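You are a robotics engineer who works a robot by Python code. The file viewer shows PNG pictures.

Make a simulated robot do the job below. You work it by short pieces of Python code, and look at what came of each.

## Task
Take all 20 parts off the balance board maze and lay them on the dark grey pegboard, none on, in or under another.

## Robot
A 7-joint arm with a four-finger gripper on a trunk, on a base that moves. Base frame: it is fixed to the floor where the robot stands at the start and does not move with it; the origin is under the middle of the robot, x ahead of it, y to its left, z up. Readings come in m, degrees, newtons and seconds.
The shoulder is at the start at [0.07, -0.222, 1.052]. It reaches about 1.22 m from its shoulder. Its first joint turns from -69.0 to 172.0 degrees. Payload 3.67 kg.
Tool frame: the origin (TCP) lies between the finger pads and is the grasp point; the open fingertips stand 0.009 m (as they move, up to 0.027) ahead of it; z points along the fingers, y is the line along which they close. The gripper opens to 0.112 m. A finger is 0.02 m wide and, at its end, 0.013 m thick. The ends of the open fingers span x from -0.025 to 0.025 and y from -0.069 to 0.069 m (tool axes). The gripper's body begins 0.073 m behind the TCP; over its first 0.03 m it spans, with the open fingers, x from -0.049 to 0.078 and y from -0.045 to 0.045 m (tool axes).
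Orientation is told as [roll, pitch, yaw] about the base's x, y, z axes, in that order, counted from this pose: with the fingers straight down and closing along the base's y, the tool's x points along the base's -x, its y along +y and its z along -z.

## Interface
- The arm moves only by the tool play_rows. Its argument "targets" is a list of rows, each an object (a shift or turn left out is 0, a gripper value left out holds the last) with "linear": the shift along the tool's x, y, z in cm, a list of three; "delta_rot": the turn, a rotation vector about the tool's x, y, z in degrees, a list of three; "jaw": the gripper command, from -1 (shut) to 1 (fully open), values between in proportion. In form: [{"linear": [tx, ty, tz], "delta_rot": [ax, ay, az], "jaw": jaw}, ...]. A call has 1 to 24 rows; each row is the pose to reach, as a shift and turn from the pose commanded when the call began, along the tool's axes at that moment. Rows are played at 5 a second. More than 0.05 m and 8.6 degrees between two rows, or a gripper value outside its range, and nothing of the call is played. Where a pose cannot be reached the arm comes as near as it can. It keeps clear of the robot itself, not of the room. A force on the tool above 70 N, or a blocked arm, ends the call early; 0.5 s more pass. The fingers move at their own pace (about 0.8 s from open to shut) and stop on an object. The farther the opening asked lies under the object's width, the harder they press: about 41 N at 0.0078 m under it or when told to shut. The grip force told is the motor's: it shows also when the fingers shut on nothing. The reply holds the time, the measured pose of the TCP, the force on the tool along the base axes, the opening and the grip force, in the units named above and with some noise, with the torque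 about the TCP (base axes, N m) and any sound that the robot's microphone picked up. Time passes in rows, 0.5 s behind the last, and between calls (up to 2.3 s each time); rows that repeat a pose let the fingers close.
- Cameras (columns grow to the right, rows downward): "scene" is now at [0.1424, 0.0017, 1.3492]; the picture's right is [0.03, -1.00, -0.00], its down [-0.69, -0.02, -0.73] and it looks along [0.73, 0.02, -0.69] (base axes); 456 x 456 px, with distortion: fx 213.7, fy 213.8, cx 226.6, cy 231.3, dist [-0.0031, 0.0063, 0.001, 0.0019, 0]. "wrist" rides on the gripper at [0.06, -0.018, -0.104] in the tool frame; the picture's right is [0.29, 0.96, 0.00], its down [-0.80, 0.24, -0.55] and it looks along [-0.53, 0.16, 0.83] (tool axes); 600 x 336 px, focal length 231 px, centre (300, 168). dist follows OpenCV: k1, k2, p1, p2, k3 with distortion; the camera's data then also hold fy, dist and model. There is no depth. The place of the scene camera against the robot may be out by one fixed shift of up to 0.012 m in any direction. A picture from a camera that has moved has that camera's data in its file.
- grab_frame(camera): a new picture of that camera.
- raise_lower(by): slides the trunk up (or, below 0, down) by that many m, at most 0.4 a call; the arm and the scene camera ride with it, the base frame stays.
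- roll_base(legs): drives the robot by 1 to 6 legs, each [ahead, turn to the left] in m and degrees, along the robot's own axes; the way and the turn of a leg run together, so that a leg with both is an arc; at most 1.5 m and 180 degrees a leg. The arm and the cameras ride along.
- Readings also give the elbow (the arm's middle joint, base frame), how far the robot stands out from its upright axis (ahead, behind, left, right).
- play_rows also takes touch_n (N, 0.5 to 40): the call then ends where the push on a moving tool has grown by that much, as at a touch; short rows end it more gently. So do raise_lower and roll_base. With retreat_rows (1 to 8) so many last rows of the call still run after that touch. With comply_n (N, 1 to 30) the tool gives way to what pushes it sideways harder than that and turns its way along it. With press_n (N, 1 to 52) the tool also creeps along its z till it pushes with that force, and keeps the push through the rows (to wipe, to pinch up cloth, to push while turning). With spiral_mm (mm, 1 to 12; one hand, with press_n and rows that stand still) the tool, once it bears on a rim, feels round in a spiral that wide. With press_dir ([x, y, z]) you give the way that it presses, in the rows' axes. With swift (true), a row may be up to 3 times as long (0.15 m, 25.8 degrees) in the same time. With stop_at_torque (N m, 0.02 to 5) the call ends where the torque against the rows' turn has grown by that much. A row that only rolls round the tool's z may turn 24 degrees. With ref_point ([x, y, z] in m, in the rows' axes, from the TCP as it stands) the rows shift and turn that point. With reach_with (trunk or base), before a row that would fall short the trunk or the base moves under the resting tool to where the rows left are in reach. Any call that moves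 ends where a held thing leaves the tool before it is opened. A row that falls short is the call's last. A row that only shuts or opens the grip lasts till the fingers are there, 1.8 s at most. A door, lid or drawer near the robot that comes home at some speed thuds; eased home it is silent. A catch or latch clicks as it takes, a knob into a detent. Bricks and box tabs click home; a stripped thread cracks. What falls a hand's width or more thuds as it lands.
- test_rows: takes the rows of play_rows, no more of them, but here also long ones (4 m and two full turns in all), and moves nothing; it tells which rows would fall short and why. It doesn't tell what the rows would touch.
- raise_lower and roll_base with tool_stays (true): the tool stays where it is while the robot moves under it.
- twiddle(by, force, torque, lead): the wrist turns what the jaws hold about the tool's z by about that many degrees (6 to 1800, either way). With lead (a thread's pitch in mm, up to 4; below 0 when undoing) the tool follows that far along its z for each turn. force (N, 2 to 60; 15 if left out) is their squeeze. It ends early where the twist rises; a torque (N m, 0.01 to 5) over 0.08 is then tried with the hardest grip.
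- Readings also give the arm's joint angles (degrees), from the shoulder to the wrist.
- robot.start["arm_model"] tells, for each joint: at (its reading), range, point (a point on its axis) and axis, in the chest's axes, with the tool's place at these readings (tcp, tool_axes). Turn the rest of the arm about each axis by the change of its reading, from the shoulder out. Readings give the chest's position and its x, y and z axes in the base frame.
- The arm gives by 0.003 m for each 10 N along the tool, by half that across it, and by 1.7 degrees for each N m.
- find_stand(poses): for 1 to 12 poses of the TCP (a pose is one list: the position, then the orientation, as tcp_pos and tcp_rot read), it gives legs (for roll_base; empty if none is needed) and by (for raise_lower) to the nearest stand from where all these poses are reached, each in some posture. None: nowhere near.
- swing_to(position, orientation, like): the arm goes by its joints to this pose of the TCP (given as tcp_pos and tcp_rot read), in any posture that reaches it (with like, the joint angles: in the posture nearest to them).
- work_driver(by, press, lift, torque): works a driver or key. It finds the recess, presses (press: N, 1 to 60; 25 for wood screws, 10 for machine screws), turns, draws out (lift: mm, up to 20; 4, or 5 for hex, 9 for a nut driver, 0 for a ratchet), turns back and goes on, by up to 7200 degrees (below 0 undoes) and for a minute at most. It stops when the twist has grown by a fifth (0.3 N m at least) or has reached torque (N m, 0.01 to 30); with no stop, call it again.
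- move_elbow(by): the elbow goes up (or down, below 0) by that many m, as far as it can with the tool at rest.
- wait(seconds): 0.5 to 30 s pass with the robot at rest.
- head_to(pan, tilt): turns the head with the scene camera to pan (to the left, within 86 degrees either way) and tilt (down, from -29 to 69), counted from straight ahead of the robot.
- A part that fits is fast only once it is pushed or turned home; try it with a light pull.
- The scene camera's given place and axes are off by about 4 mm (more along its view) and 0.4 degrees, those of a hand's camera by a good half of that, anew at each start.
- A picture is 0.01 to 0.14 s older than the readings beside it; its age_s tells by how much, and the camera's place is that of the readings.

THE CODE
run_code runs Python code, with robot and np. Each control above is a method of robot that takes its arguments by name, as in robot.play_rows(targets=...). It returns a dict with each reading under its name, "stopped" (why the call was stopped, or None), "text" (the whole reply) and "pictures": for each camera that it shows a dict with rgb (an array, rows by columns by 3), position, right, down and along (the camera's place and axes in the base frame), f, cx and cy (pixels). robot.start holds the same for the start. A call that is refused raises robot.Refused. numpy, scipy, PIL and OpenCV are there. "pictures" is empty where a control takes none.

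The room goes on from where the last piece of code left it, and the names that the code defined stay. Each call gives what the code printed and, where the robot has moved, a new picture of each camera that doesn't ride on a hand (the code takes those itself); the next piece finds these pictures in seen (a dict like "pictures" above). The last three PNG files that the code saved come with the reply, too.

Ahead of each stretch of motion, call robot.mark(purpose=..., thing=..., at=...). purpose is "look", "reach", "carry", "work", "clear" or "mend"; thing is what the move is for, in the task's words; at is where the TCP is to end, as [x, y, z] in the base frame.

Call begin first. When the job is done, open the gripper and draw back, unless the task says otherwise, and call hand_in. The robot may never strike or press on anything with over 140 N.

Request:
begin()

```text
The code runs in /workdir/runs/start0.
time_s: 0.0
tcp_pos: [0.494, 0.1207, 1.2057]
tcp_rot: [-0.1, 0.0, 0.0]
contact_force: [-0.2, 0.2, -0.6]
moment: [0.03, -0.01, -0.04]
grip_width: 0.112
grasp_force: 0.1
joint angles: [135.2, 18.9, 86.0, 105.9, 134.0, 89.4, -94.8]
elbow: [0.4272, -0.3574, 1.4071]
trunk travel left (down, up): [-0.5, 0.34]
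robot x, y, heading: [-0.0005, -0.0055, 0.0]
stands out: [0.545, 0.28, 0.3, 0.425]
chest position: [0.0007, -0.0002, 1.0523]
chest axes: [[1.0, 0.0, -0.0002], [0.0, 1.0, 0.0002], [0.0002, -0.0002, 1.0]]
head pan, tilt: [1.6, 43.4]
at 0 s; pictures: scene
```

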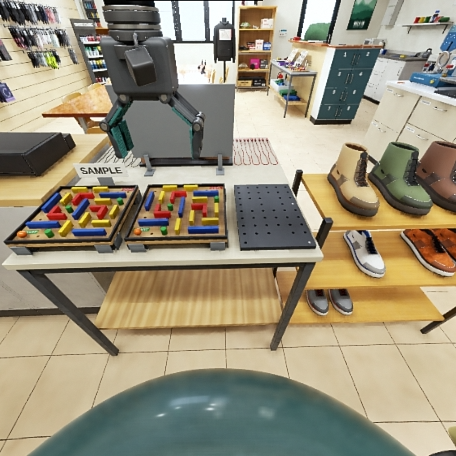

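```python
import numpy as np, cv2
from PIL import Image
print(robot.start.keys())
for k,v in robot.start.items():
    if k not in('pictures','text'): print(k, v)
p=robot.start['pictures']['scene']
print({k:v for k,v in p.items() if k!='rgb'})
s=robot.grab_frame(camera='scene')
print(s.keys(), s['text'])
w=robot.grab_frame(camera='wrist')
print(w['text'])
print({k:v for k,v in w['pictures']['wrist'].items() if k!='rgb'})
im=s['pictures']['scene']['rgb']
Image.fromarray(im[140:290,0:340]).resize((340*4,150*4),Image.BICUBIC).save('a.png')
Image.fromarray(w['pictures']['wrist']['rgb']).resize((1200,672),Image.BICUBIC).save('b.png')
```

```text
dict_keys(['stopped', 'text', 'time_s', 'tcp_pos', 'tcp_rot', 'contact_force', 'moment', 'grip_width', 'grasp_force', 'joint angles', 'elbow', 'trunk travel left (down, up)', 'robot x, y, heading', 'stands out', 'chest position', 'chest axes', 'head pan, tilt', 'pictures', 'arm_model'])
stopped None
time_s 0.0
tcp_pos [0.494, 0.1207, 1.2057]
tcp_rot [-0.1, 0.0, 0.0]
contact_force [-0.2, 0.2, -0.6]
moment [0.03, -0.01, -0.04]
grip_width 0.112
grasp_force 0.1
joint angles [135.2, 18.9, 86.0, 105.9, 134.0, 89.4, -94.8]
elbow [0.4272, -0.3574, 1.4071]
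trunk travel left (down, up) [-0.5, 0.34]
robot x, y, heading [-0.0005, -0.0055, 0.0]
stands out [0.545, 0.28, 0.3, 0.425]
chest position [0.0007, -0.0002, 1.0523]
chest axes [[1.0, 0.0, -0.0002], [0.0, 1.0, 0.0002], [0.0002, -0.0002, 1.0]]
head pan, tilt [1.6, 43.4]
arm_model {'at': [135.17, 18.9, 86.0, 105.95, 134.0, 89.36, -94.78], 'range': [[-66.0, 170.0], [-23.0, 147.0], [-147.0, 147.0], [2.0, 144.0], [-164.0, 164.0], [-115.0, 115.0], [-172.0, 172.0]], 'point': [[0.0698, -0.1359, 0.0001], [0.0698, -0.2212, 0.0001], [0.1739, -0.2718, 0.1048], [0.4267, -0.3551, 0.3557], [0.4658, -0.204, 0.3794], [0.493, 0.1213, 0.3756], [0.493, 0.1213, 0.3206]], 'axis': [[0.0, -1.0, 0.0002], [0.7093, -0.0002, -0.7049], [0.6669, -0.3238, 0.6711], [-0.6917, 0.0661, 0.7192], [0.0833, 0.9965, -0.0114], [-0.9965, 0.0833, -0.0001], [0.0001, -0.0002, -1.0]], 'slides': [False, False, False, False, False, False, False], 'tcp': [0.493, 0.1212, 0.1541], 'tool_axes': [[-1.0, 0.0, -0.0001], [0.0, 1.0, -0.0002], [0.0001, -0.0002, -1.0]]}
{'position': array([0.1424, 0.0017, 1.3492]), 'right': array([ 2.860e-02, -9.996e-01, -2.000e-04]), 'down': array([-0.6867, -0.0195, -0.7267]), 'along': array([ 0.7264,  0.0209, -0.687 ]), 'f': 213.7, 'cx': 226.6, 'cy': 231.3, 'fy': 213.8, 'dist': array([-0.0031,  0.0063,  0.001 ,  0.0019,  0.    ]), 'model': 'radial', 'age_s': 0.025}
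dict_keys(['stopped', 'text', 'taken', 'pictures']) taken
taken
{'position': array([0.4333, 0.1009, 1.3091]), 'right': array([-2.881e-01,  9.576e-01, -3.000e-04]), 'down': array([0.7971, 0.24  , 0.5541]), 'along': array([ 0.5307,  0.1594, -0.8325]), 'f': 230.9, 'cx': 300.0, 'cy': 168.0, 'age_s': 0.039}
at 0 s; pictures: a.png, b.png
```

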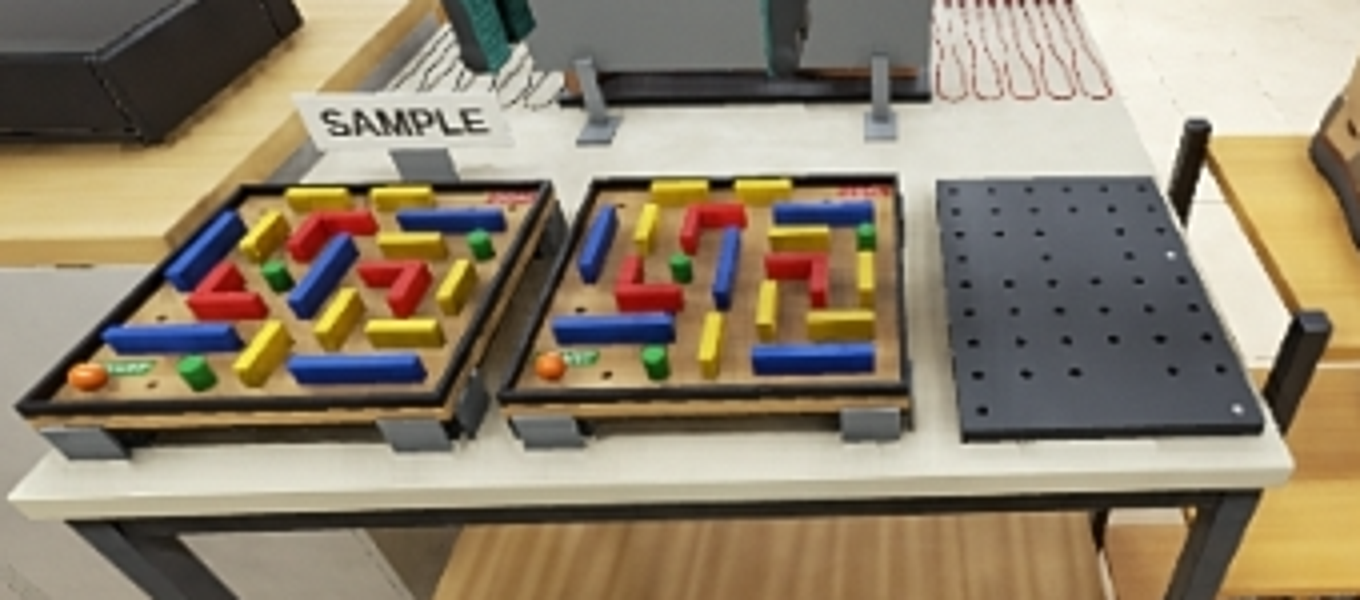

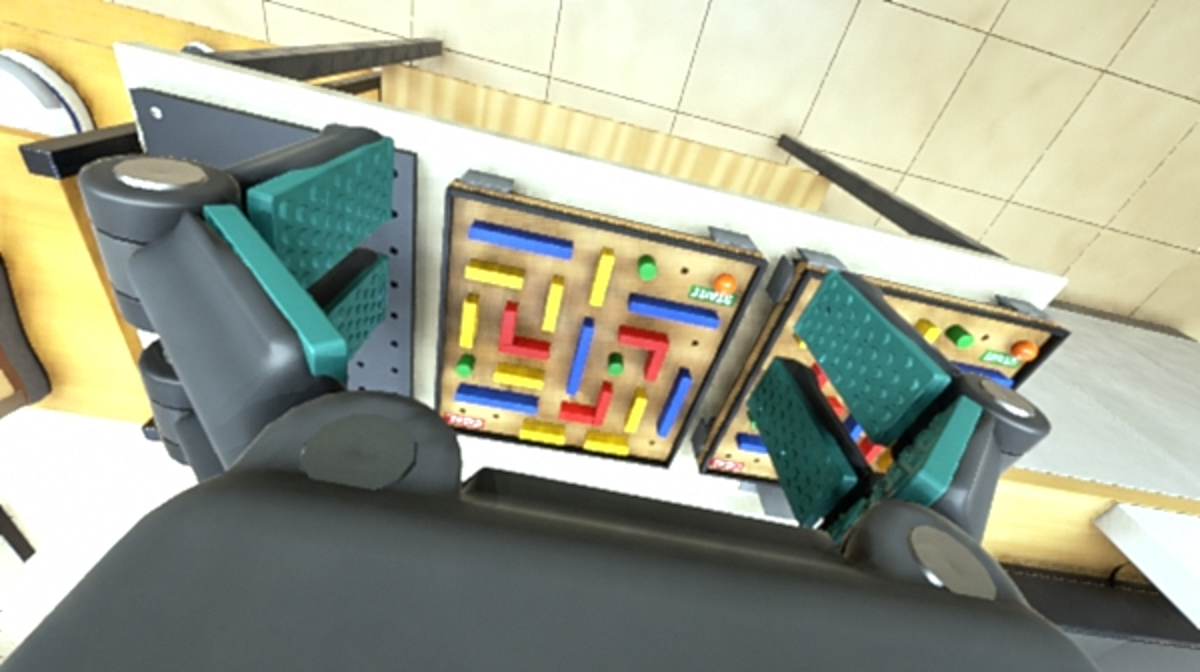

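```python
def avg(cam,n=8):
    fs=[robot.grab_frame(camera=cam)['pictures'][cam] for _ in range(n)]
    d=dict(fs[-1]); d['rgb']=np.mean([f['rgb'].astype(float) for f in fs],0)
    return d
def crop(d,x0,y0,x1,y1,s,name,gamma=1.0,grid=0):
    im=d['rgb'] if isinstance(d,dict) else d
    a=np.clip(im[y0:y1,x0:x1].astype(float),0,255)
    a=255*(a/255)**gamma
    a=cv2.resize(a.astype(np.float32),None,fx=s,fy=s,interpolation=cv2.INTER_CUBIC)
    a=np.clip(a,0,255).astype(np.uint8).copy()
    if grid:
        for x in range((x0//grid+1)*grid,x1,grid):
            X=int((x-x0+.5)*s); cv2.line(a,(X,0),(X,8),(255,0,255),1); cv2.putText(a,str(x),(X-12,20),0,0.4,(255,0,255),1)
        for y in range((y0//grid+1)*grid,y1,grid):
            Y=int((y-y0+.5)*s); cv2.line(a,(0,Y),(8,Y),(255,0,255),1); cv2.putText(a,str(y),(10,Y+4),0,0.4,(255,0,255),1)
    Image.fromarray(a).save(name)
S0=avg('scene',10); W0=avg('wrist',10)
crop(S0,115,170,235,260,10,'a.png',grid=10)
crop(S0,225,175,325,260,11,'b.png',gamma=0.7,grid=10)
crop(W0,205,75,395,245,6,'c.png',grid=10)
```

```text
at 0 s; pictures: a.png, b.png, c.png
```

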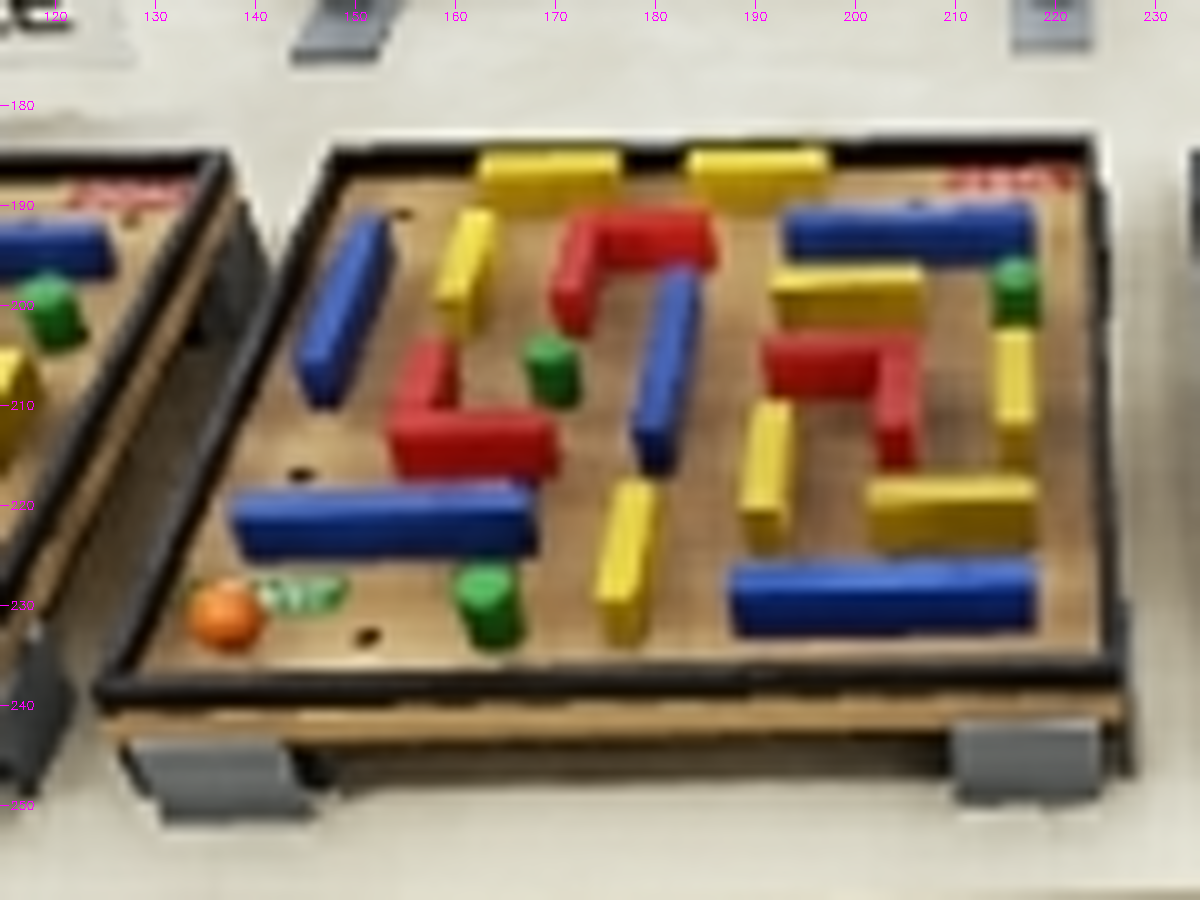

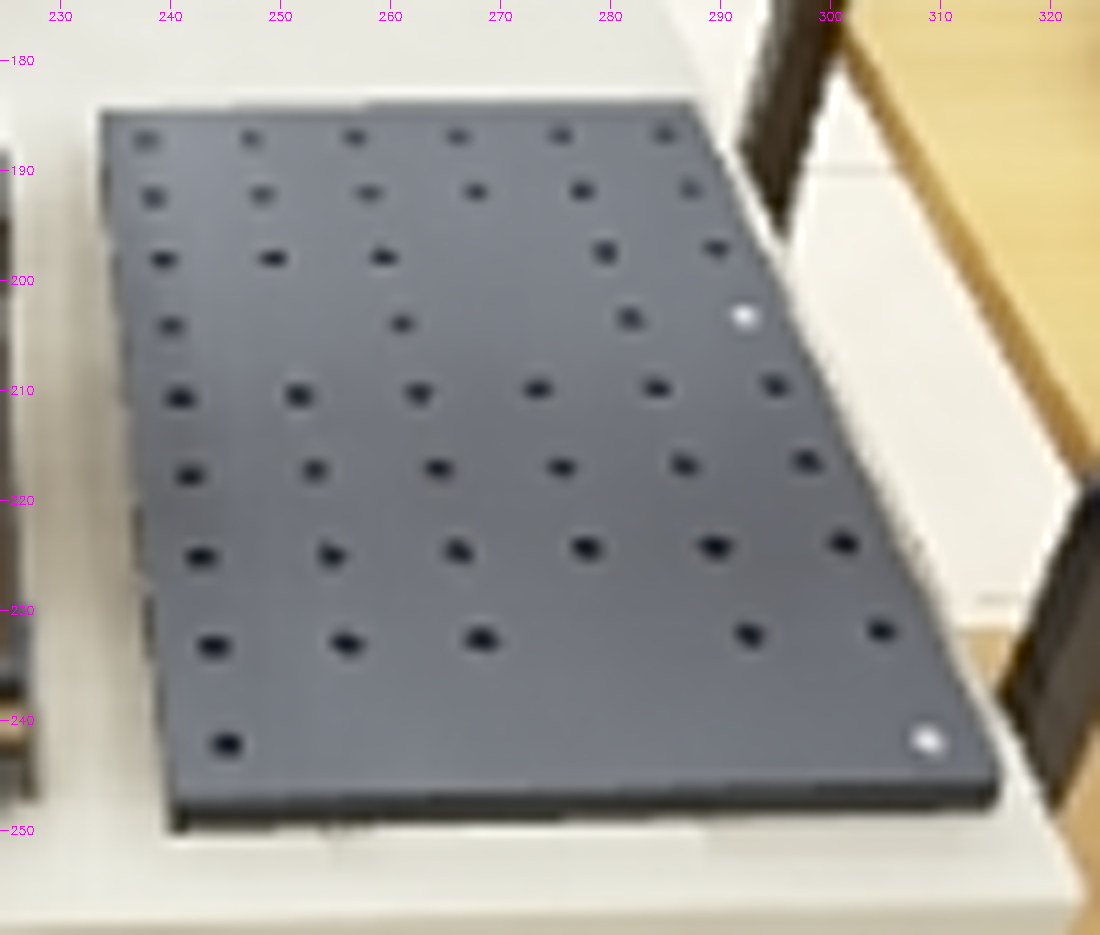

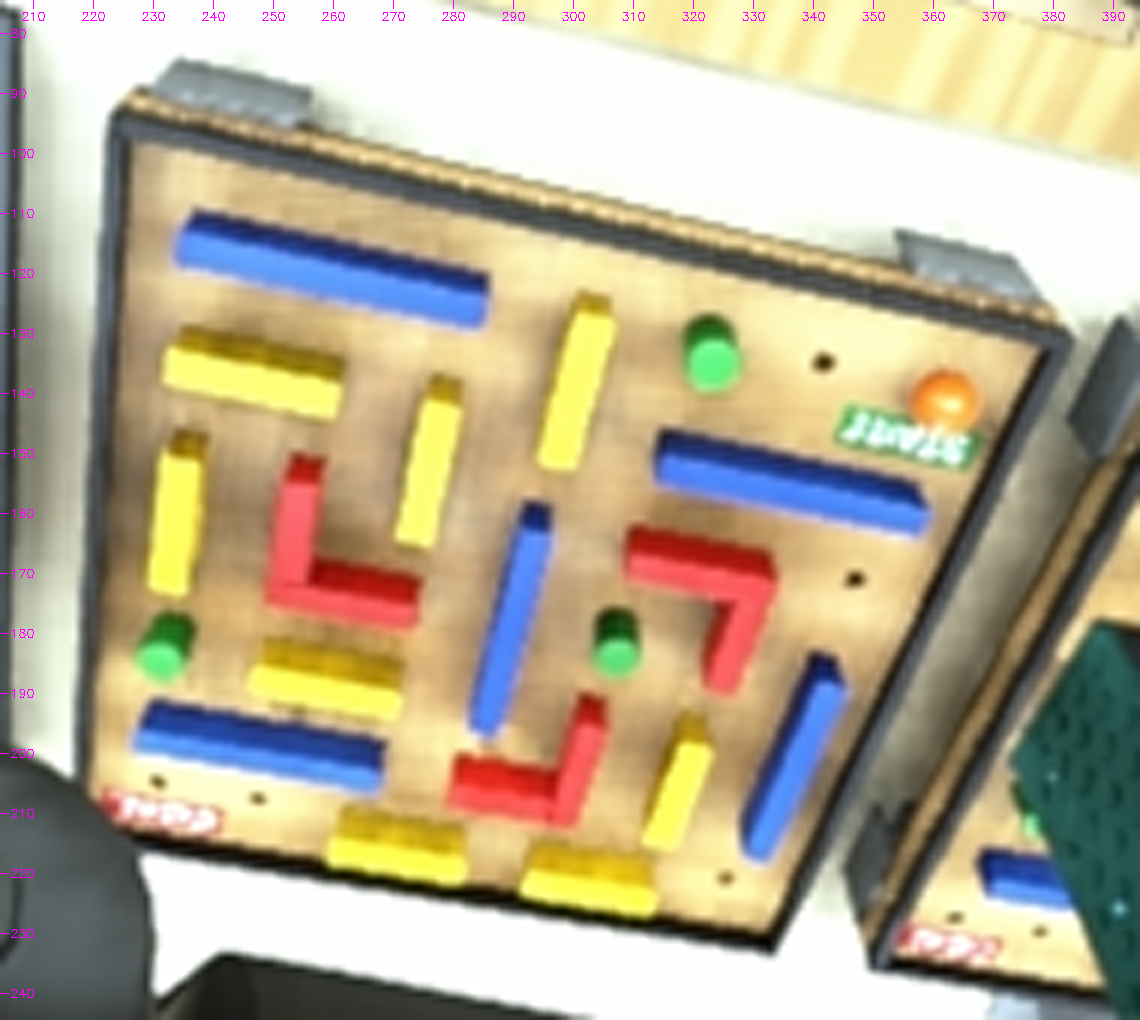

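```python
def ray(d,u,v):
    x=(u-d['cx'])/d['f']; y=(v-d['cy'])/d.get('fy',d['f'])
    if 'dist' in d and d['dist'] is not None:
        K=np.array([[d['f'],0,d['cx']],[0,d.get('fy',d['f']),d['cy']],[0,0,1]])
        x,y=cv2.undistortPoints(np.array([[[u,v]]],float),K,np.array(d['dist'],float))[0,0]
    r=x*np.array(d['right'])+y*np.array(d['down'])+np.array(d['along'])
    return np.array(d['position']),r/np.linalg.norm(r)
def tri(obs):
    A=np.zeros((3,3));b=np.zeros(3);rs=[ray(*o) for o in obs]
    for p,r in rs:
        M=np.eye(3)-np.outer(r,r);A+=M;b+=M@p
    X=np.linalg.solve(A,b)
    return X,[float(np.linalg.norm(np.cross(X-p,r))) for p,r in rs]
def onz(d,u,v,z):
    p,r=ray(d,u,v); return p+r*(z-p[2])/r[2]
def proj(d,X):
    X=np.atleast_2d(X)-np.array(d['position'])
    x=X@np.array(d['right']);y=X@np.array(d['down']);z=X@np.array(d['along'])
    x=x/z;y=y/z
    if 'dist' in d and d['dist'] is not None:
        k1,k2,p1,p2,k3=d['dist'];r2=x*x+y*y;rad=1+k1*r2+k2*r2*r2+k3*r2**3
        x,y=x*rad+2*p1*x*y+p2*(r2+2*x*x), y*rad+p1*(r2+2*y*y)+2*p2*x*y
    return np.stack([d['f']*x+d['cx'],d.get('fy',d['f'])*y+d['cy']],1)
np.set_printoptions(precision=4,suppress=True)
for n,a,b in [('ball',(137,231),(362,141.3)),('h1',(151.2,233.2),(341.8,134.9)),('h2',(144.4,217),(347,171)),('h3',(154.7,191),(325.5,220.9)),('g1top',(163,228),(323.3,135.3)),('g2top',(169.3,204.6),(307.3,183.8)),('g3top',(216,196.7),(231.7,184.3))]:
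    print(n,tri([(S0,*a),(W0,*b)]))
crop(W0,50,15,230,215,5,'c.png',grid=10,gamma=0.8)
crop(S0,0,100,340,360,4,'a.png',grid=20)
```

```text
ball (array([0.5888, 0.2729, 0.9214]), [0.003732849760180623, 0.0037328497601806297])
h1 (array([0.5913, 0.2344, 0.9115]), [0.0034618919733415904, 0.0034618919733416078])
h2 (array([0.665 , 0.2772, 0.9115]), [0.0039842675228312086, 0.003984267522831321])
h3 (array([0.8147, 0.2846, 0.9132]), [0.004145302414892364, 0.004145302414892596])
g1top (array([0.5935, 0.196 , 0.9316]), [0.0031597174536881533, 0.003159717453688064])
g2top (array([0.7037, 0.2015, 0.9344]), [0.003628664393869422, 0.0036286643938696042])
g3top (array([0.7438, 0.053 , 0.941 ]), [0.0019453039502063466, 0.0019453039502064077])
at 0 s; pictures: c.png, a.png
```

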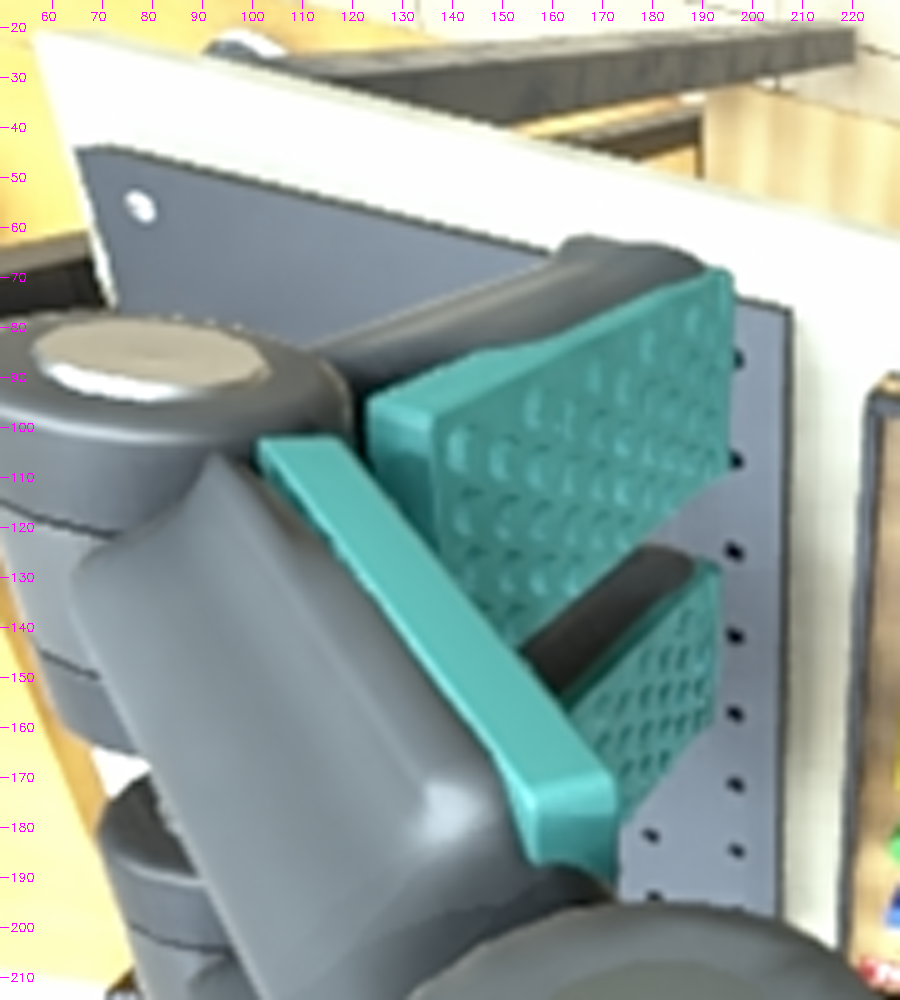

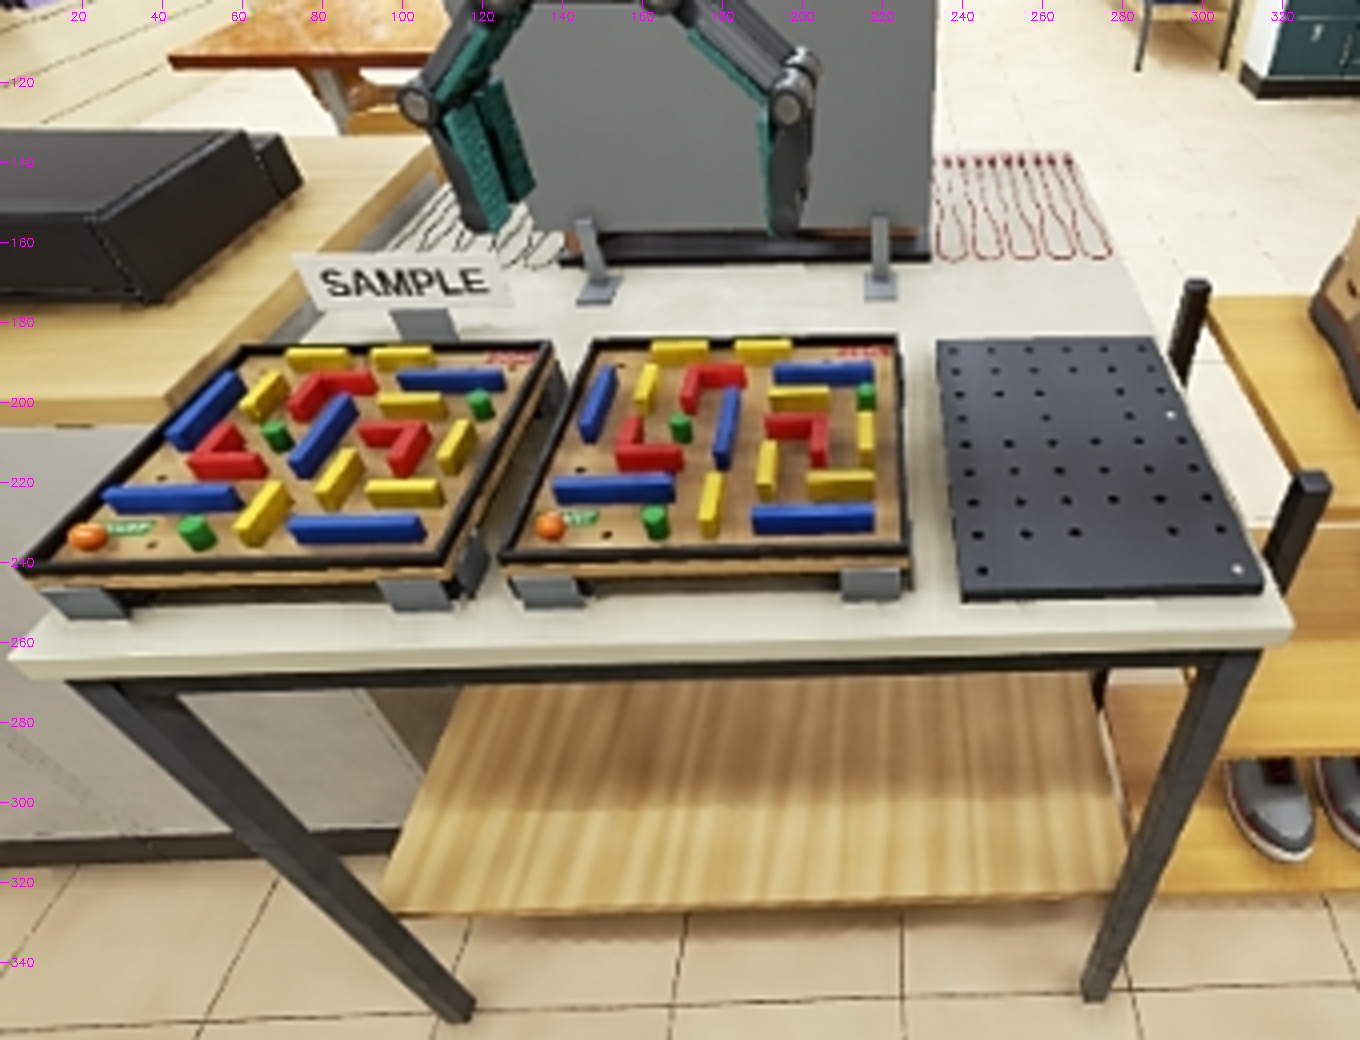

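```python
def topview(d,z,x0,x1,y0,y1,res=0.0004,name=None,gamma=1.0,step=0.02,pts=None):
    xs=np.arange(x1,x0,-res);ys=np.arange(y1,y0,-res)
    X,Y=np.meshgrid(xs,ys,indexing='ij')
    P=np.stack([X.ravel(),Y.ravel(),np.full(X.size,z)],1)
    uv=proj(d,P).reshape(X.shape+(2,)).astype(np.float32)
    a=cv2.remap(np.asarray(d['rgb'],np.float32),uv[...,0],uv[...,1],cv2.INTER_CUBIC)
    a=(255*(np.clip(a,0,255)/255)**gamma).astype(np.uint8).copy()
    raw=a.copy()
    for x in np.arange(np.ceil(x0/step)*step,x1,step):
        r=int((x1-x)/res);cv2.line(a,(0,r),(8,r),(255,0,255),1);cv2.putText(a,'%.2f'%x,(10,r+4),0,0.4,(255,0,255),1)
    for y in np.arange(np.ceil(y0/step)*step,y1,step):
        c=int((y1-y)/res);cv2.line(a,(c,0),(c,8),(255,0,255),1);cv2.putText(a,'%.2f'%y,(c-14,20),0,0.35,(255,0,255),1)
    if pts is not None:
        for q in pts:
            c=int(round((y1-q[1])/res));r=int(round((x1-q[0])/res))
            cv2.drawMarker(a,(c,r),(0,255,255),cv2.MARKER_CROSS,9,1)
    if name: Image.fromarray(a).save(name)
    return a
topview(W0,0.932,0.54,0.88,-0.04,0.34,name='a.png')
topview(S0,0.90,0.52,0.92,-0.25,0.05,name='b.png',gamma=0.7)
for n,a,b in [('white',(308.8,241.9),(77.7,56)),('c0r8',(245.2,242.2),(197,86)),('c0r7',(244,233.3),(196.8,106.5)),('c0r6',(242.8,225.1),(196.3,124.8)),('c0r5',(241.8,217.7),(196.5,141.8)),('c0r4',(240.9,210.7),(196.5,157.4)),('c0r3',(240,204.1),(196.6,171.4)),('c0r2',(239.3,198.1),(196.8,184.6)),('c1r2',(249.4,198),(179.8,181.6))]:
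    print(n,tri([(S0,*a),(W0,*b)]))
```

```text
white (array([ 0.5931, -0.2325,  0.8882]), [0.00219288308486669, 0.0021928830848665813])
c0r8 (array([ 0.5869, -0.0425,  0.8866]), [0.001557569918663773, 0.0015575699186636837])
c0r7 (array([ 0.6246, -0.0403,  0.8875]), [0.001909268682390636, 0.0019092686823906743])
c0r6 (array([ 0.6603, -0.0378,  0.8904]), [0.0025213244102688355, 0.0025213244102686716])
c0r5 (array([ 0.6979, -0.0356,  0.8902]), [0.0026496809450151796, 0.0026496809450152117])
c0r4 (array([ 0.7348, -0.0333,  0.8913]), [0.002762007824203171, 0.0027620078242031674])
c0r3 (array([ 0.769 , -0.0304,  0.8945]), [0.002602297726640213, 0.002602297726639982])
c0r2 (array([ 0.806 , -0.0283,  0.8947]), [0.0024224240943139593, 0.0024224240943140868])
c1r2 (array([ 0.8093, -0.0658,  0.8936]), [0.0022744262402451558, 0.0022744262402451094])
at 0 s; pictures: a.png, b.png
```

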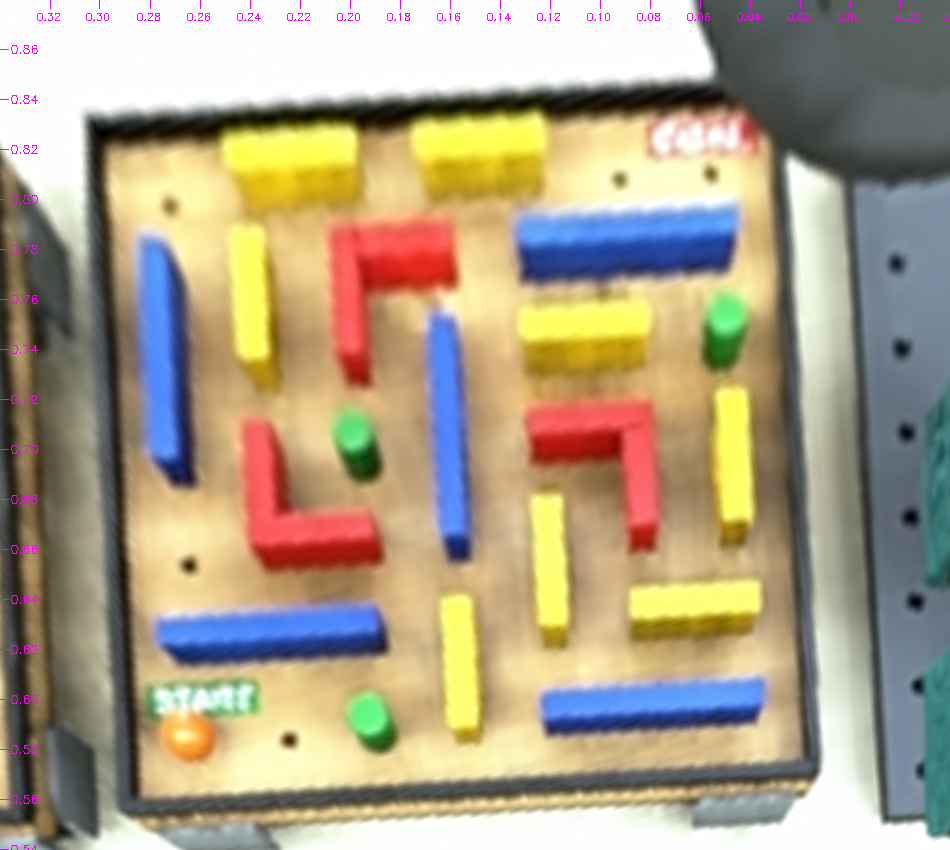

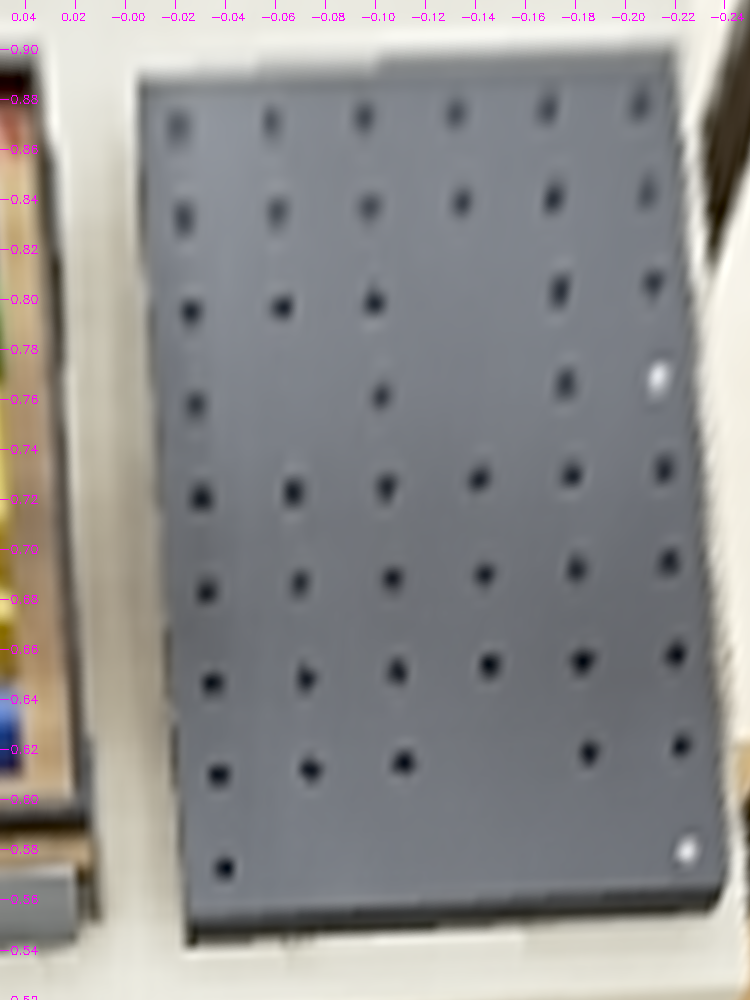

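```python
from scipy.spatial.transform import Rotation as Rot, Slerp
from scipy.optimize import least_squares
# maze cells (row from near, col from left)
parts={'ball':[(0,0)],'G1':[(0,2)],'G2':[(3,2)],'G3':[(4,6)],
'BH1':[(0,4),(0,5),(0,6)],'BH2':[(1,0),(1,1),(1,2)],'BH3':[(5,4),(5,5),(5,6)],
'BV1':[(2,3),(3,3),(4,3)],'BV2':[(3,0),(4,0),(5,0)],
'YH1':[(1,5),(1,6)],'YH2':[(4,4),(4,5)],'YH3':[(6,1),(6,2)],'YH4':[(6,3),(6,4)],
'YV1':[(0,3),(1,3)],'YV2':[(1,4),(2,4)],'YV3':[(2,6),(3,6)],'YV4':[(4,1),(5,1)],
'LA':[(2,1),(2,2),(3,1)],'LB':[(3,5),(3,4),(2,5)],'LC':[(5,2),(5,3),(4,2)]}
rowsdef={8:'012345',7:'012345',6:'01245',5:'024',4:'012345',3:'012345',2:'012345',1:'01245',0:'0'}
holes={(r,int(c)) for r,s in rowsdef.items() for c in s}
print(len(holes),sum(len(v) for v in parts.values()))
def norm(c):
    m=min(c);return tuple(sorted((a-m[0],b-m[1]) for a,b in c))
from collections import Counter
cnt=Counter(norm(v) for v in parts.values())
sols=[]
def rec(free,cnt,acc):
    if len(sols)>20000:return
    if not free: sols.append(list(acc));return
    m=min(free)
    for sh in cnt:
        if cnt[sh]:
            cs=[(m[0]+a,m[1]+b) for a,b in sh]
            if all(c in free for c in cs):
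                cnt[sh]-=1;acc.append(cs);rec(free-set(cs),cnt,acc);acc.pop();cnt[sh]+=1
rec(frozenset(holes),cnt,[])
print(len(sols))
def show(sol):
    g=[['.. ']*6 for _ in range(9)]
    for k,cs in enumerate(sol):
        t={1:'s',2:'y',3:'b'}[len(cs)]
        if len(cs)==3 and len({c[0] for c in cs})==2:t='L'
        for c in cs:g[c[0]][c[1]]=t+chr(97+k).upper()+' '
    print('\n'.join(''.join(r) for r in g[::-1]));print()
for s_ in sols[:2]:show(s_)
for i in range(3):
    w=robot.grab_frame(camera='wrist')['pictures']['wrist'];print(w['position'],w['along'],w['right'])
```

```text
44 44
20001
LQ bT bT bT LS LS 
LQ LQ yR yR LS yP 
yM LN LN .. yO yP 
yM .. LN .. yO .. 
yJ yJ yK yK yL yL 
bI bI bI yH bE bF 
bG bG bG yH bE bF 
sB sC sD .. bE bF 
sA .. .. .. .. .. 

yP yQ LR bT bT bT 
yP yQ LR LR yS yS 
yM LN LN .. LO LO 
yM .. LN .. LO .. 
yJ yJ yK yK yL yL 
bI bI bI yH bE bF 
bG bG bG yH bE bF 
sB sC sD .. bE bF 
sA .. .. .. .. .. 

[0.4333 0.1009 1.3091] [ 0.5307  0.1594 -0.8325] [-0.2881  0.9576 -0.0003]
[0.4333 0.1009 1.3091] [ 0.5307  0.1594 -0.8325] [-0.2881  0.9576 -0.0003]
[0.4333 0.1009 1.3091] [ 0.5307  0.1594 -0.8325] [-0.2881  0.9576 -0.0003]
at 0 s; pictures: none, as the robot has not moved
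```

```python
R0=np.diag([-1.,1,-1])
def Rm(rpy): return Rot.from_euler('xyz',rpy,degrees=True).as_matrix()@R0
def rpy_of(R): return Rot.from_matrix(R@R0.T).as_euler('xyz',degrees=True)
def jaw_of(w): return float(np.clip(2*w/0.112-1,-1,1))
class St: pass
st=St(); st.p=np.array([0.4937,0.121,1.2060]); st.R=Rm([0,0,0]); st.jaw=1.0; st.last=robot.start
log=[]; views=[]
def mkrows(poses):
    rows=[]
    for p,R,j in poses:
        rows.append({'linear':[float(v) for v in st.R.T@(np.array(p)-st.p)*100],
                     'delta_rot':[float(v) for v in Rot.from_matrix(st.R.T@R).as_rotvec(degrees=True)],'jaw':float(j)})
    return rows
def brief(r):
    return 't=%.1f p=%s rot=%s F=%s M=%s w=%.4f g=%.1f stop=%s'%(r['time_s'],r['tcp_pos'],r['tcp_rot'],r['contact_force'],r['moment'],r['grip_width'],r['grasp_force'],r['stopped'])
def play(poses,verbose=True,**kw):
    r=robot.play_rows(targets=mkrows(poses),**kw)
    if r['stopped'] or kw.get('press_n') or kw.get('comply_n'):
        st.p=np.array(r['tcp_pos'],float); st.R=Rm(r['tcp_rot'])
    else:
        st.p=np.array(poses[-1][0],float); st.R=poses[-1][1]
    st.jaw=poses[-1][2]; st.last=r; log.append({k:v for k,v in r.items() if k!='pictures'})
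    if verbose:
        print(brief(r),'err_mm',(np.array(r['tcp_pos'])-poses[-1][0])*1000)
        ex=[l for l in r['text'].split('\n') if not any(l.startswith(k) for k in ('time_s','tcp_','contact_force','moment','grip_width','grasp_force','joint angles','elbow','trunk travel','robot x','stands out','chest ','head pan'))]
        if ex: print('   ',ex)
    return r
def snap(tag,n=4):
    d=avg('wrist',n); d['tag']=tag; d['tcp']=np.array(st.last['tcp_pos']); d['rot']=np.array(st.last['tcp_rot']); d['w']=st.last['grip_width']
    views.append(d); return d
def ease(n): 
    t=np.arange(1,n+1)/n; return 0.5*t+0.5*(3*t*t-2*t**3)
def seg(p1,rpy1,j1,n=None,v=0.035,w=6.5):
    p0,R_0,j0=st.p,st.R,st.jaw; p1=np.array(p1,float); R1=Rm(rpy1)
    ang=np.degrees(np.linalg.norm(Rot.from_matrix(R_0.T@R1).as_rotvec()))
    if n is None: n=int(max(np.ceil(np.linalg.norm(p1-p0)/v),np.ceil(ang/w),2))
    sl=Slerp([0,1],Rot.from_matrix([R_0,R1]))
    return [(p0+(p1-p0)*s,sl(min(s,1)).as_matrix(),j0+(j1-j0)*s) for s in ease(n)]
W0['tag']='start';W0['tcp']=np.array(robot.start['tcp_pos']);W0['rot']=np.array(robot.start['tcp_rot']);W0['w']=0.112;views.append(W0)
for tgt,yaw in [((0.641,0.062,0.95),-87),((0.815,0.23,0.95),-87),((0.88,-0.2,0.93),3),((0.59,-0.04,0.93),3),((0.74,0.275,0.95),3)]:
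    t=robot.test_rows(targets=mkrows([(tgt,Rm([0,0,yaw]),-0.5)])); print(tgt,t['text'])
robot.mark(purpose='reach',thing='yellow wall on the maze',at=[0.641,0.062,0.947])
r=play(seg((0.585,0.085,1.115),(0,0,-40),jaw_of(0.026)))
d=snap('in1')
print(r['text'])
crop(d,0,0,600,336,2,'a.png',grid=50)
```

```text
(0.641, 0.062, 0.95) every row is in reach
(0.815, 0.23, 0.95) every row is in reach
(0.88, -0.2, 0.93) every row is in reach
(0.59, -0.04, 0.93) every row is in reach
(0.74, 0.275, 0.95) every row is in reach
t=1.9 p=[0.5853, 0.0832, 1.1153] rot=[0.0, 0.1, -40.2] F=[0.2, 0.3, 0.0] M=[-0.03, -0.02, 0.03] w=0.0263 g=0.1 stop=None err_mm [ 0.3 -1.8  0.3]
    ["joints allow a turn about the tool's z of: [260.0, -120.0]"]
time_s: 1.9
tcp_pos: [0.5853, 0.0832, 1.1153]
tcp_rot: [0.0, 0.1, -40.2]
contact_force: [0.2, 0.3, 0.0]
moment: [-0.03, -0.02, 0.03]
grip_width: 0.0263
grasp_force: 0.1
joint angles: [134.5, 20.4, 71.9, 105.7, 130.2, 80.3, -64.9]
elbow: [0.4324, -0.3735, 1.3948]
joints allow a turn about the tool's z of: [260.0, -120.0]
trunk travel left (down, up): [-0.5, 0.34]
robot x, y, heading: [-0.0005, -0.0055, 0.0]
stands out: [0.639, 0.28, 0.3, 0.451]
chest position: [0.0007, -0.0003, 1.0523]
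chest axes: [[1.0, 0.0, -0.0002], [0.0, 1.0, 0.0003], [0.0002, -0.0003, 1.0]]
head pan, tilt: [1.6, 43.4]
at 2 s; pictures: scene, a.png
```

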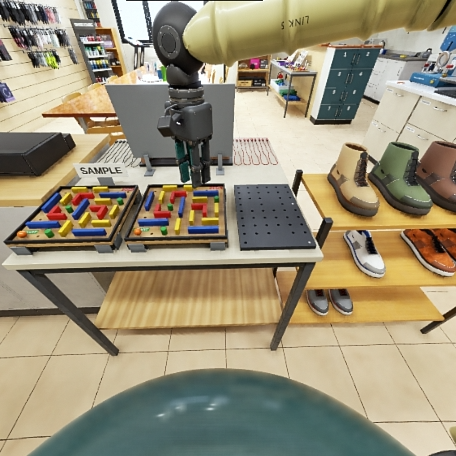

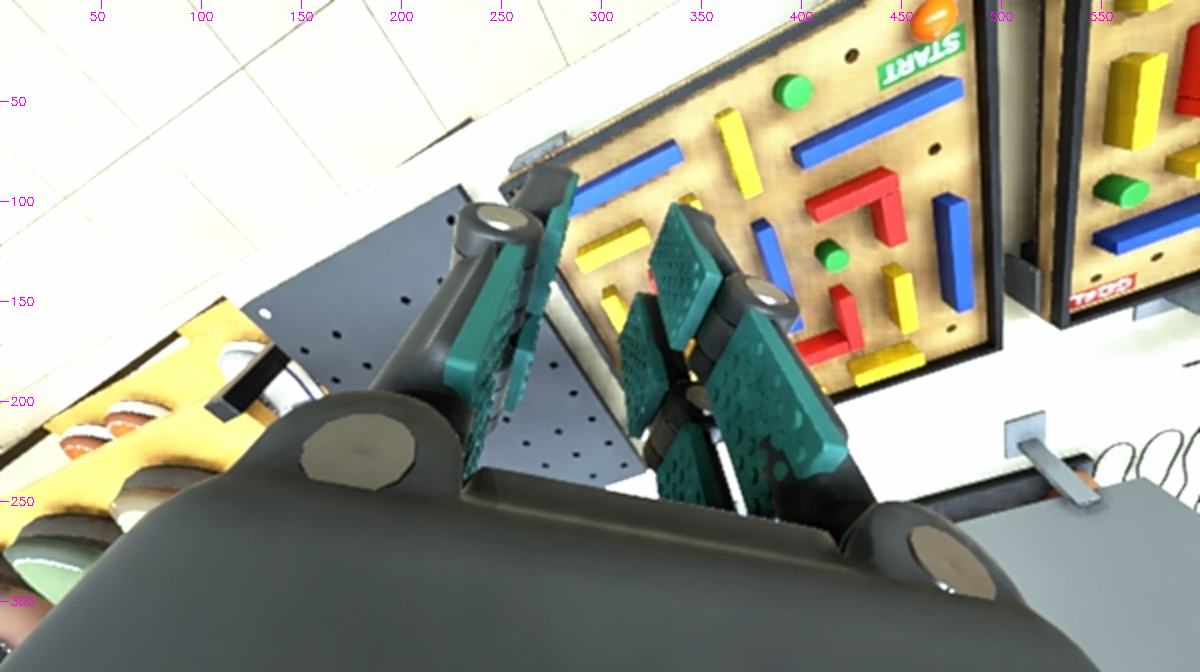

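```python
S1=avg('scene',6)
r=play(seg((0.636,0.064,1.03),(0,0,-87),jaw_of(0.026)))
d=snap('in2',6)
S2=avg('scene',8)
crop(d,0,0,600,336,2,'a.png',grid=50)
crop(S2,150,130,270,250,8,'b.png',grid=10)
for v in views:
    Rc=np.stack([v['right'],v['down'],v['along']],1); R=Rm(v['rot'])
    print(R.T@(v['position']-v['tcp']), (R.T@Rc).T.ravel())
```

```text
t=3.9 p=[0.6359, 0.0633, 1.0301] rot=[-0.1, 0.0, -87.2] F=[0.1, 0.3, 0.2] M=[0.01, 0.01, 0.03] w=0.0263 g=0.0 stop=None err_mm [-0.1 -0.7  0.1]
    ["joints allow a turn about the tool's z of: [220.0, -160.0]"]
[ 0.0607 -0.02   -0.1034] [ 0.2881  0.9576 -0.0014 -0.7971  0.239  -0.5545 -0.5307  0.1609  0.8322]
[ 0.06   -0.0178 -0.1041] [ 0.288   0.9576 -0.0015 -0.7964  0.2386 -0.5559 -0.5319  0.1612  0.8314]
[ 0.0605 -0.0177 -0.1039] [ 0.288   0.9576  0.0014 -0.7975  0.2406 -0.5533 -0.5302  0.1582  0.8329]
at 4 s; pictures: scene, a.png, b.png
```

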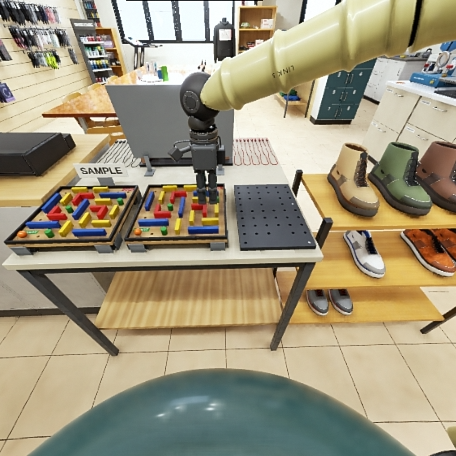

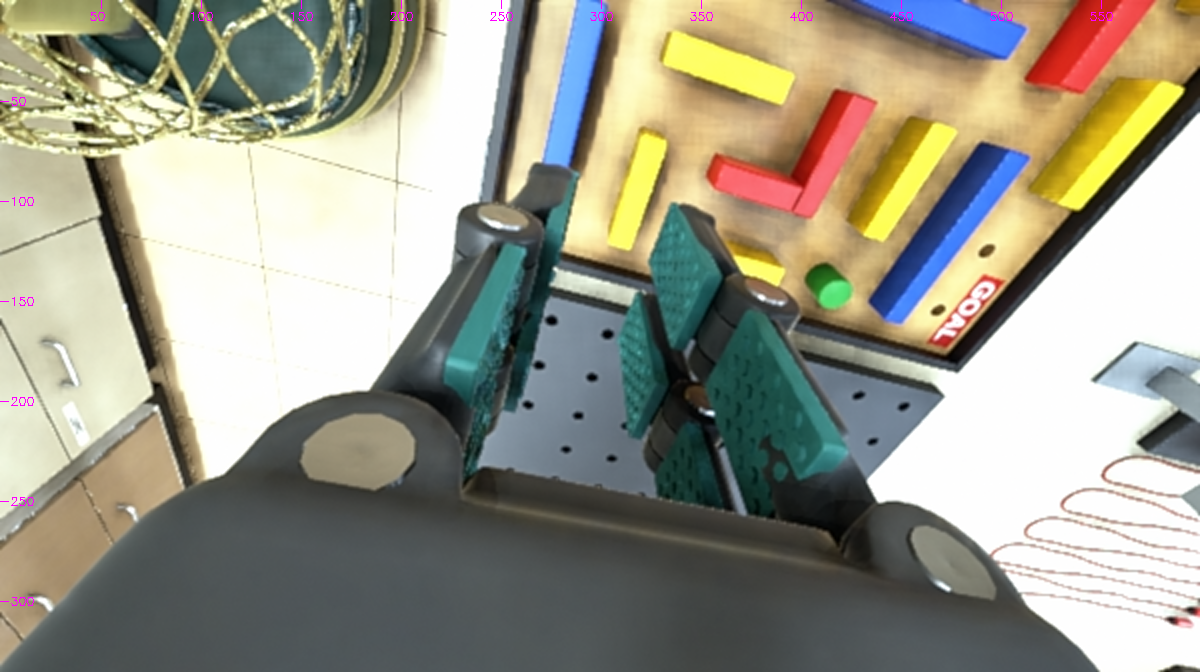

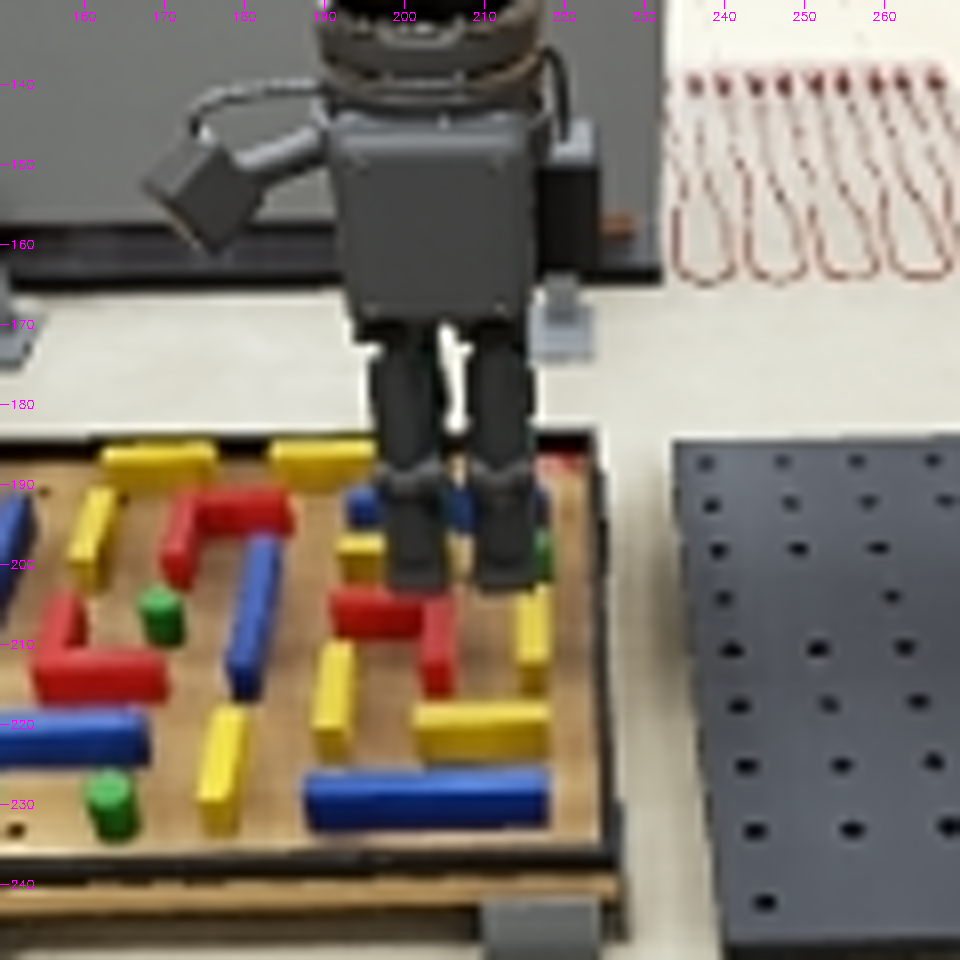

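```python
G={'maze':np.array([0.706,0.161,0.912,3.0]),'peg':np.array([0.7385,-0.127,0.891,3.2]),'pitch':0.0378}
def cell(b,r,c,g=None,dz=0):
    g=g or G; x,y,z,t=g[b]; r0,c0=(3,3) if b=='maze' else (4,2.5)
    a=(r-r0)*g['pitch']; bb=-(c-c0)*g['pitch']; t=np.radians(t)
    return np.array([x+a*np.cos(t)-bb*np.sin(t),y+a*np.sin(t)+bb*np.cos(t),z+dz])
def blobs(d,thr=0.6):
    g=d['rgb'].mean(2).astype(np.float32)
    bg=cv2.medianBlur(g.astype(np.uint8),21).astype(np.float32)
    m=(g<thr*bg).astype(np.uint8)
    n,lab,stats,cen=cv2.connectedComponentsWithStats(m)
    out=[]
    for i in range(1,n):
        x,y,w,h,a=stats[i]
        if 1<=a<400 and max(w,h)<26 and a>0.5*w*h and max(w,h)<2.6*min(w,h) and x>3 and y>3 and x+w<g.shape[1]-3 and y+h<g.shape[0]-3:
            mm=cv2.dilate((lab==i).astype(np.uint8),np.ones((3,3),np.uint8))
            ring=cv2.dilate(mm,np.ones((3,3),np.uint8))-mm
            b=np.median(g[ring>0]); 
            if g[ring>0].std()>0.13*b: continue
            wt=np.clip(b-g,0,None)*mm
            lo=b-np.min(g[lab==i]); wt=np.clip(wt,0,0.8*lo)
            yy,xx=np.nonzero(mm); W=wt[yy,xx]
            out.append((xx@W/W.sum(),yy@W/W.sum(),a))
    return np.array(out)
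def draw(d,pts,name,s=2,pts2=None):
    a=cv2.resize(np.clip(d['rgb'],0,255).astype(np.uint8),None,fx=s,fy=s,interpolation=cv2.INTER_CUBIC)
    for u in pts: 
        if np.all(np.abs(u)<2000): cv2.drawMarker(a,(int((u[0]+.5)*s),int((u[1]+.5)*s)),(255,0,255),cv2.MARKER_CROSS,8,1)
    if pts2 is not None:
        for u in pts2: cv2.circle(a,(int((u[0]+.5)*s),int((u[1]+.5)*s)),9,(0,255,255),1)
    Image.fromarray(a).save(name)
mfree=[(0,1),(2,0),(6,0),(6,5),(6,6)]
cands=[('maze',)+c for c in mfree]+[('peg',)+c for c in sorted(holes)]
for v,nm in zip(views,'abc'):
    B=blobs(v); draw(v,proj(v,np.array([cell(*c) for c in cands])),nm+'.png',pts2=B)
```

```text
at 4 s; pictures: a.png, b.png, c.png
```

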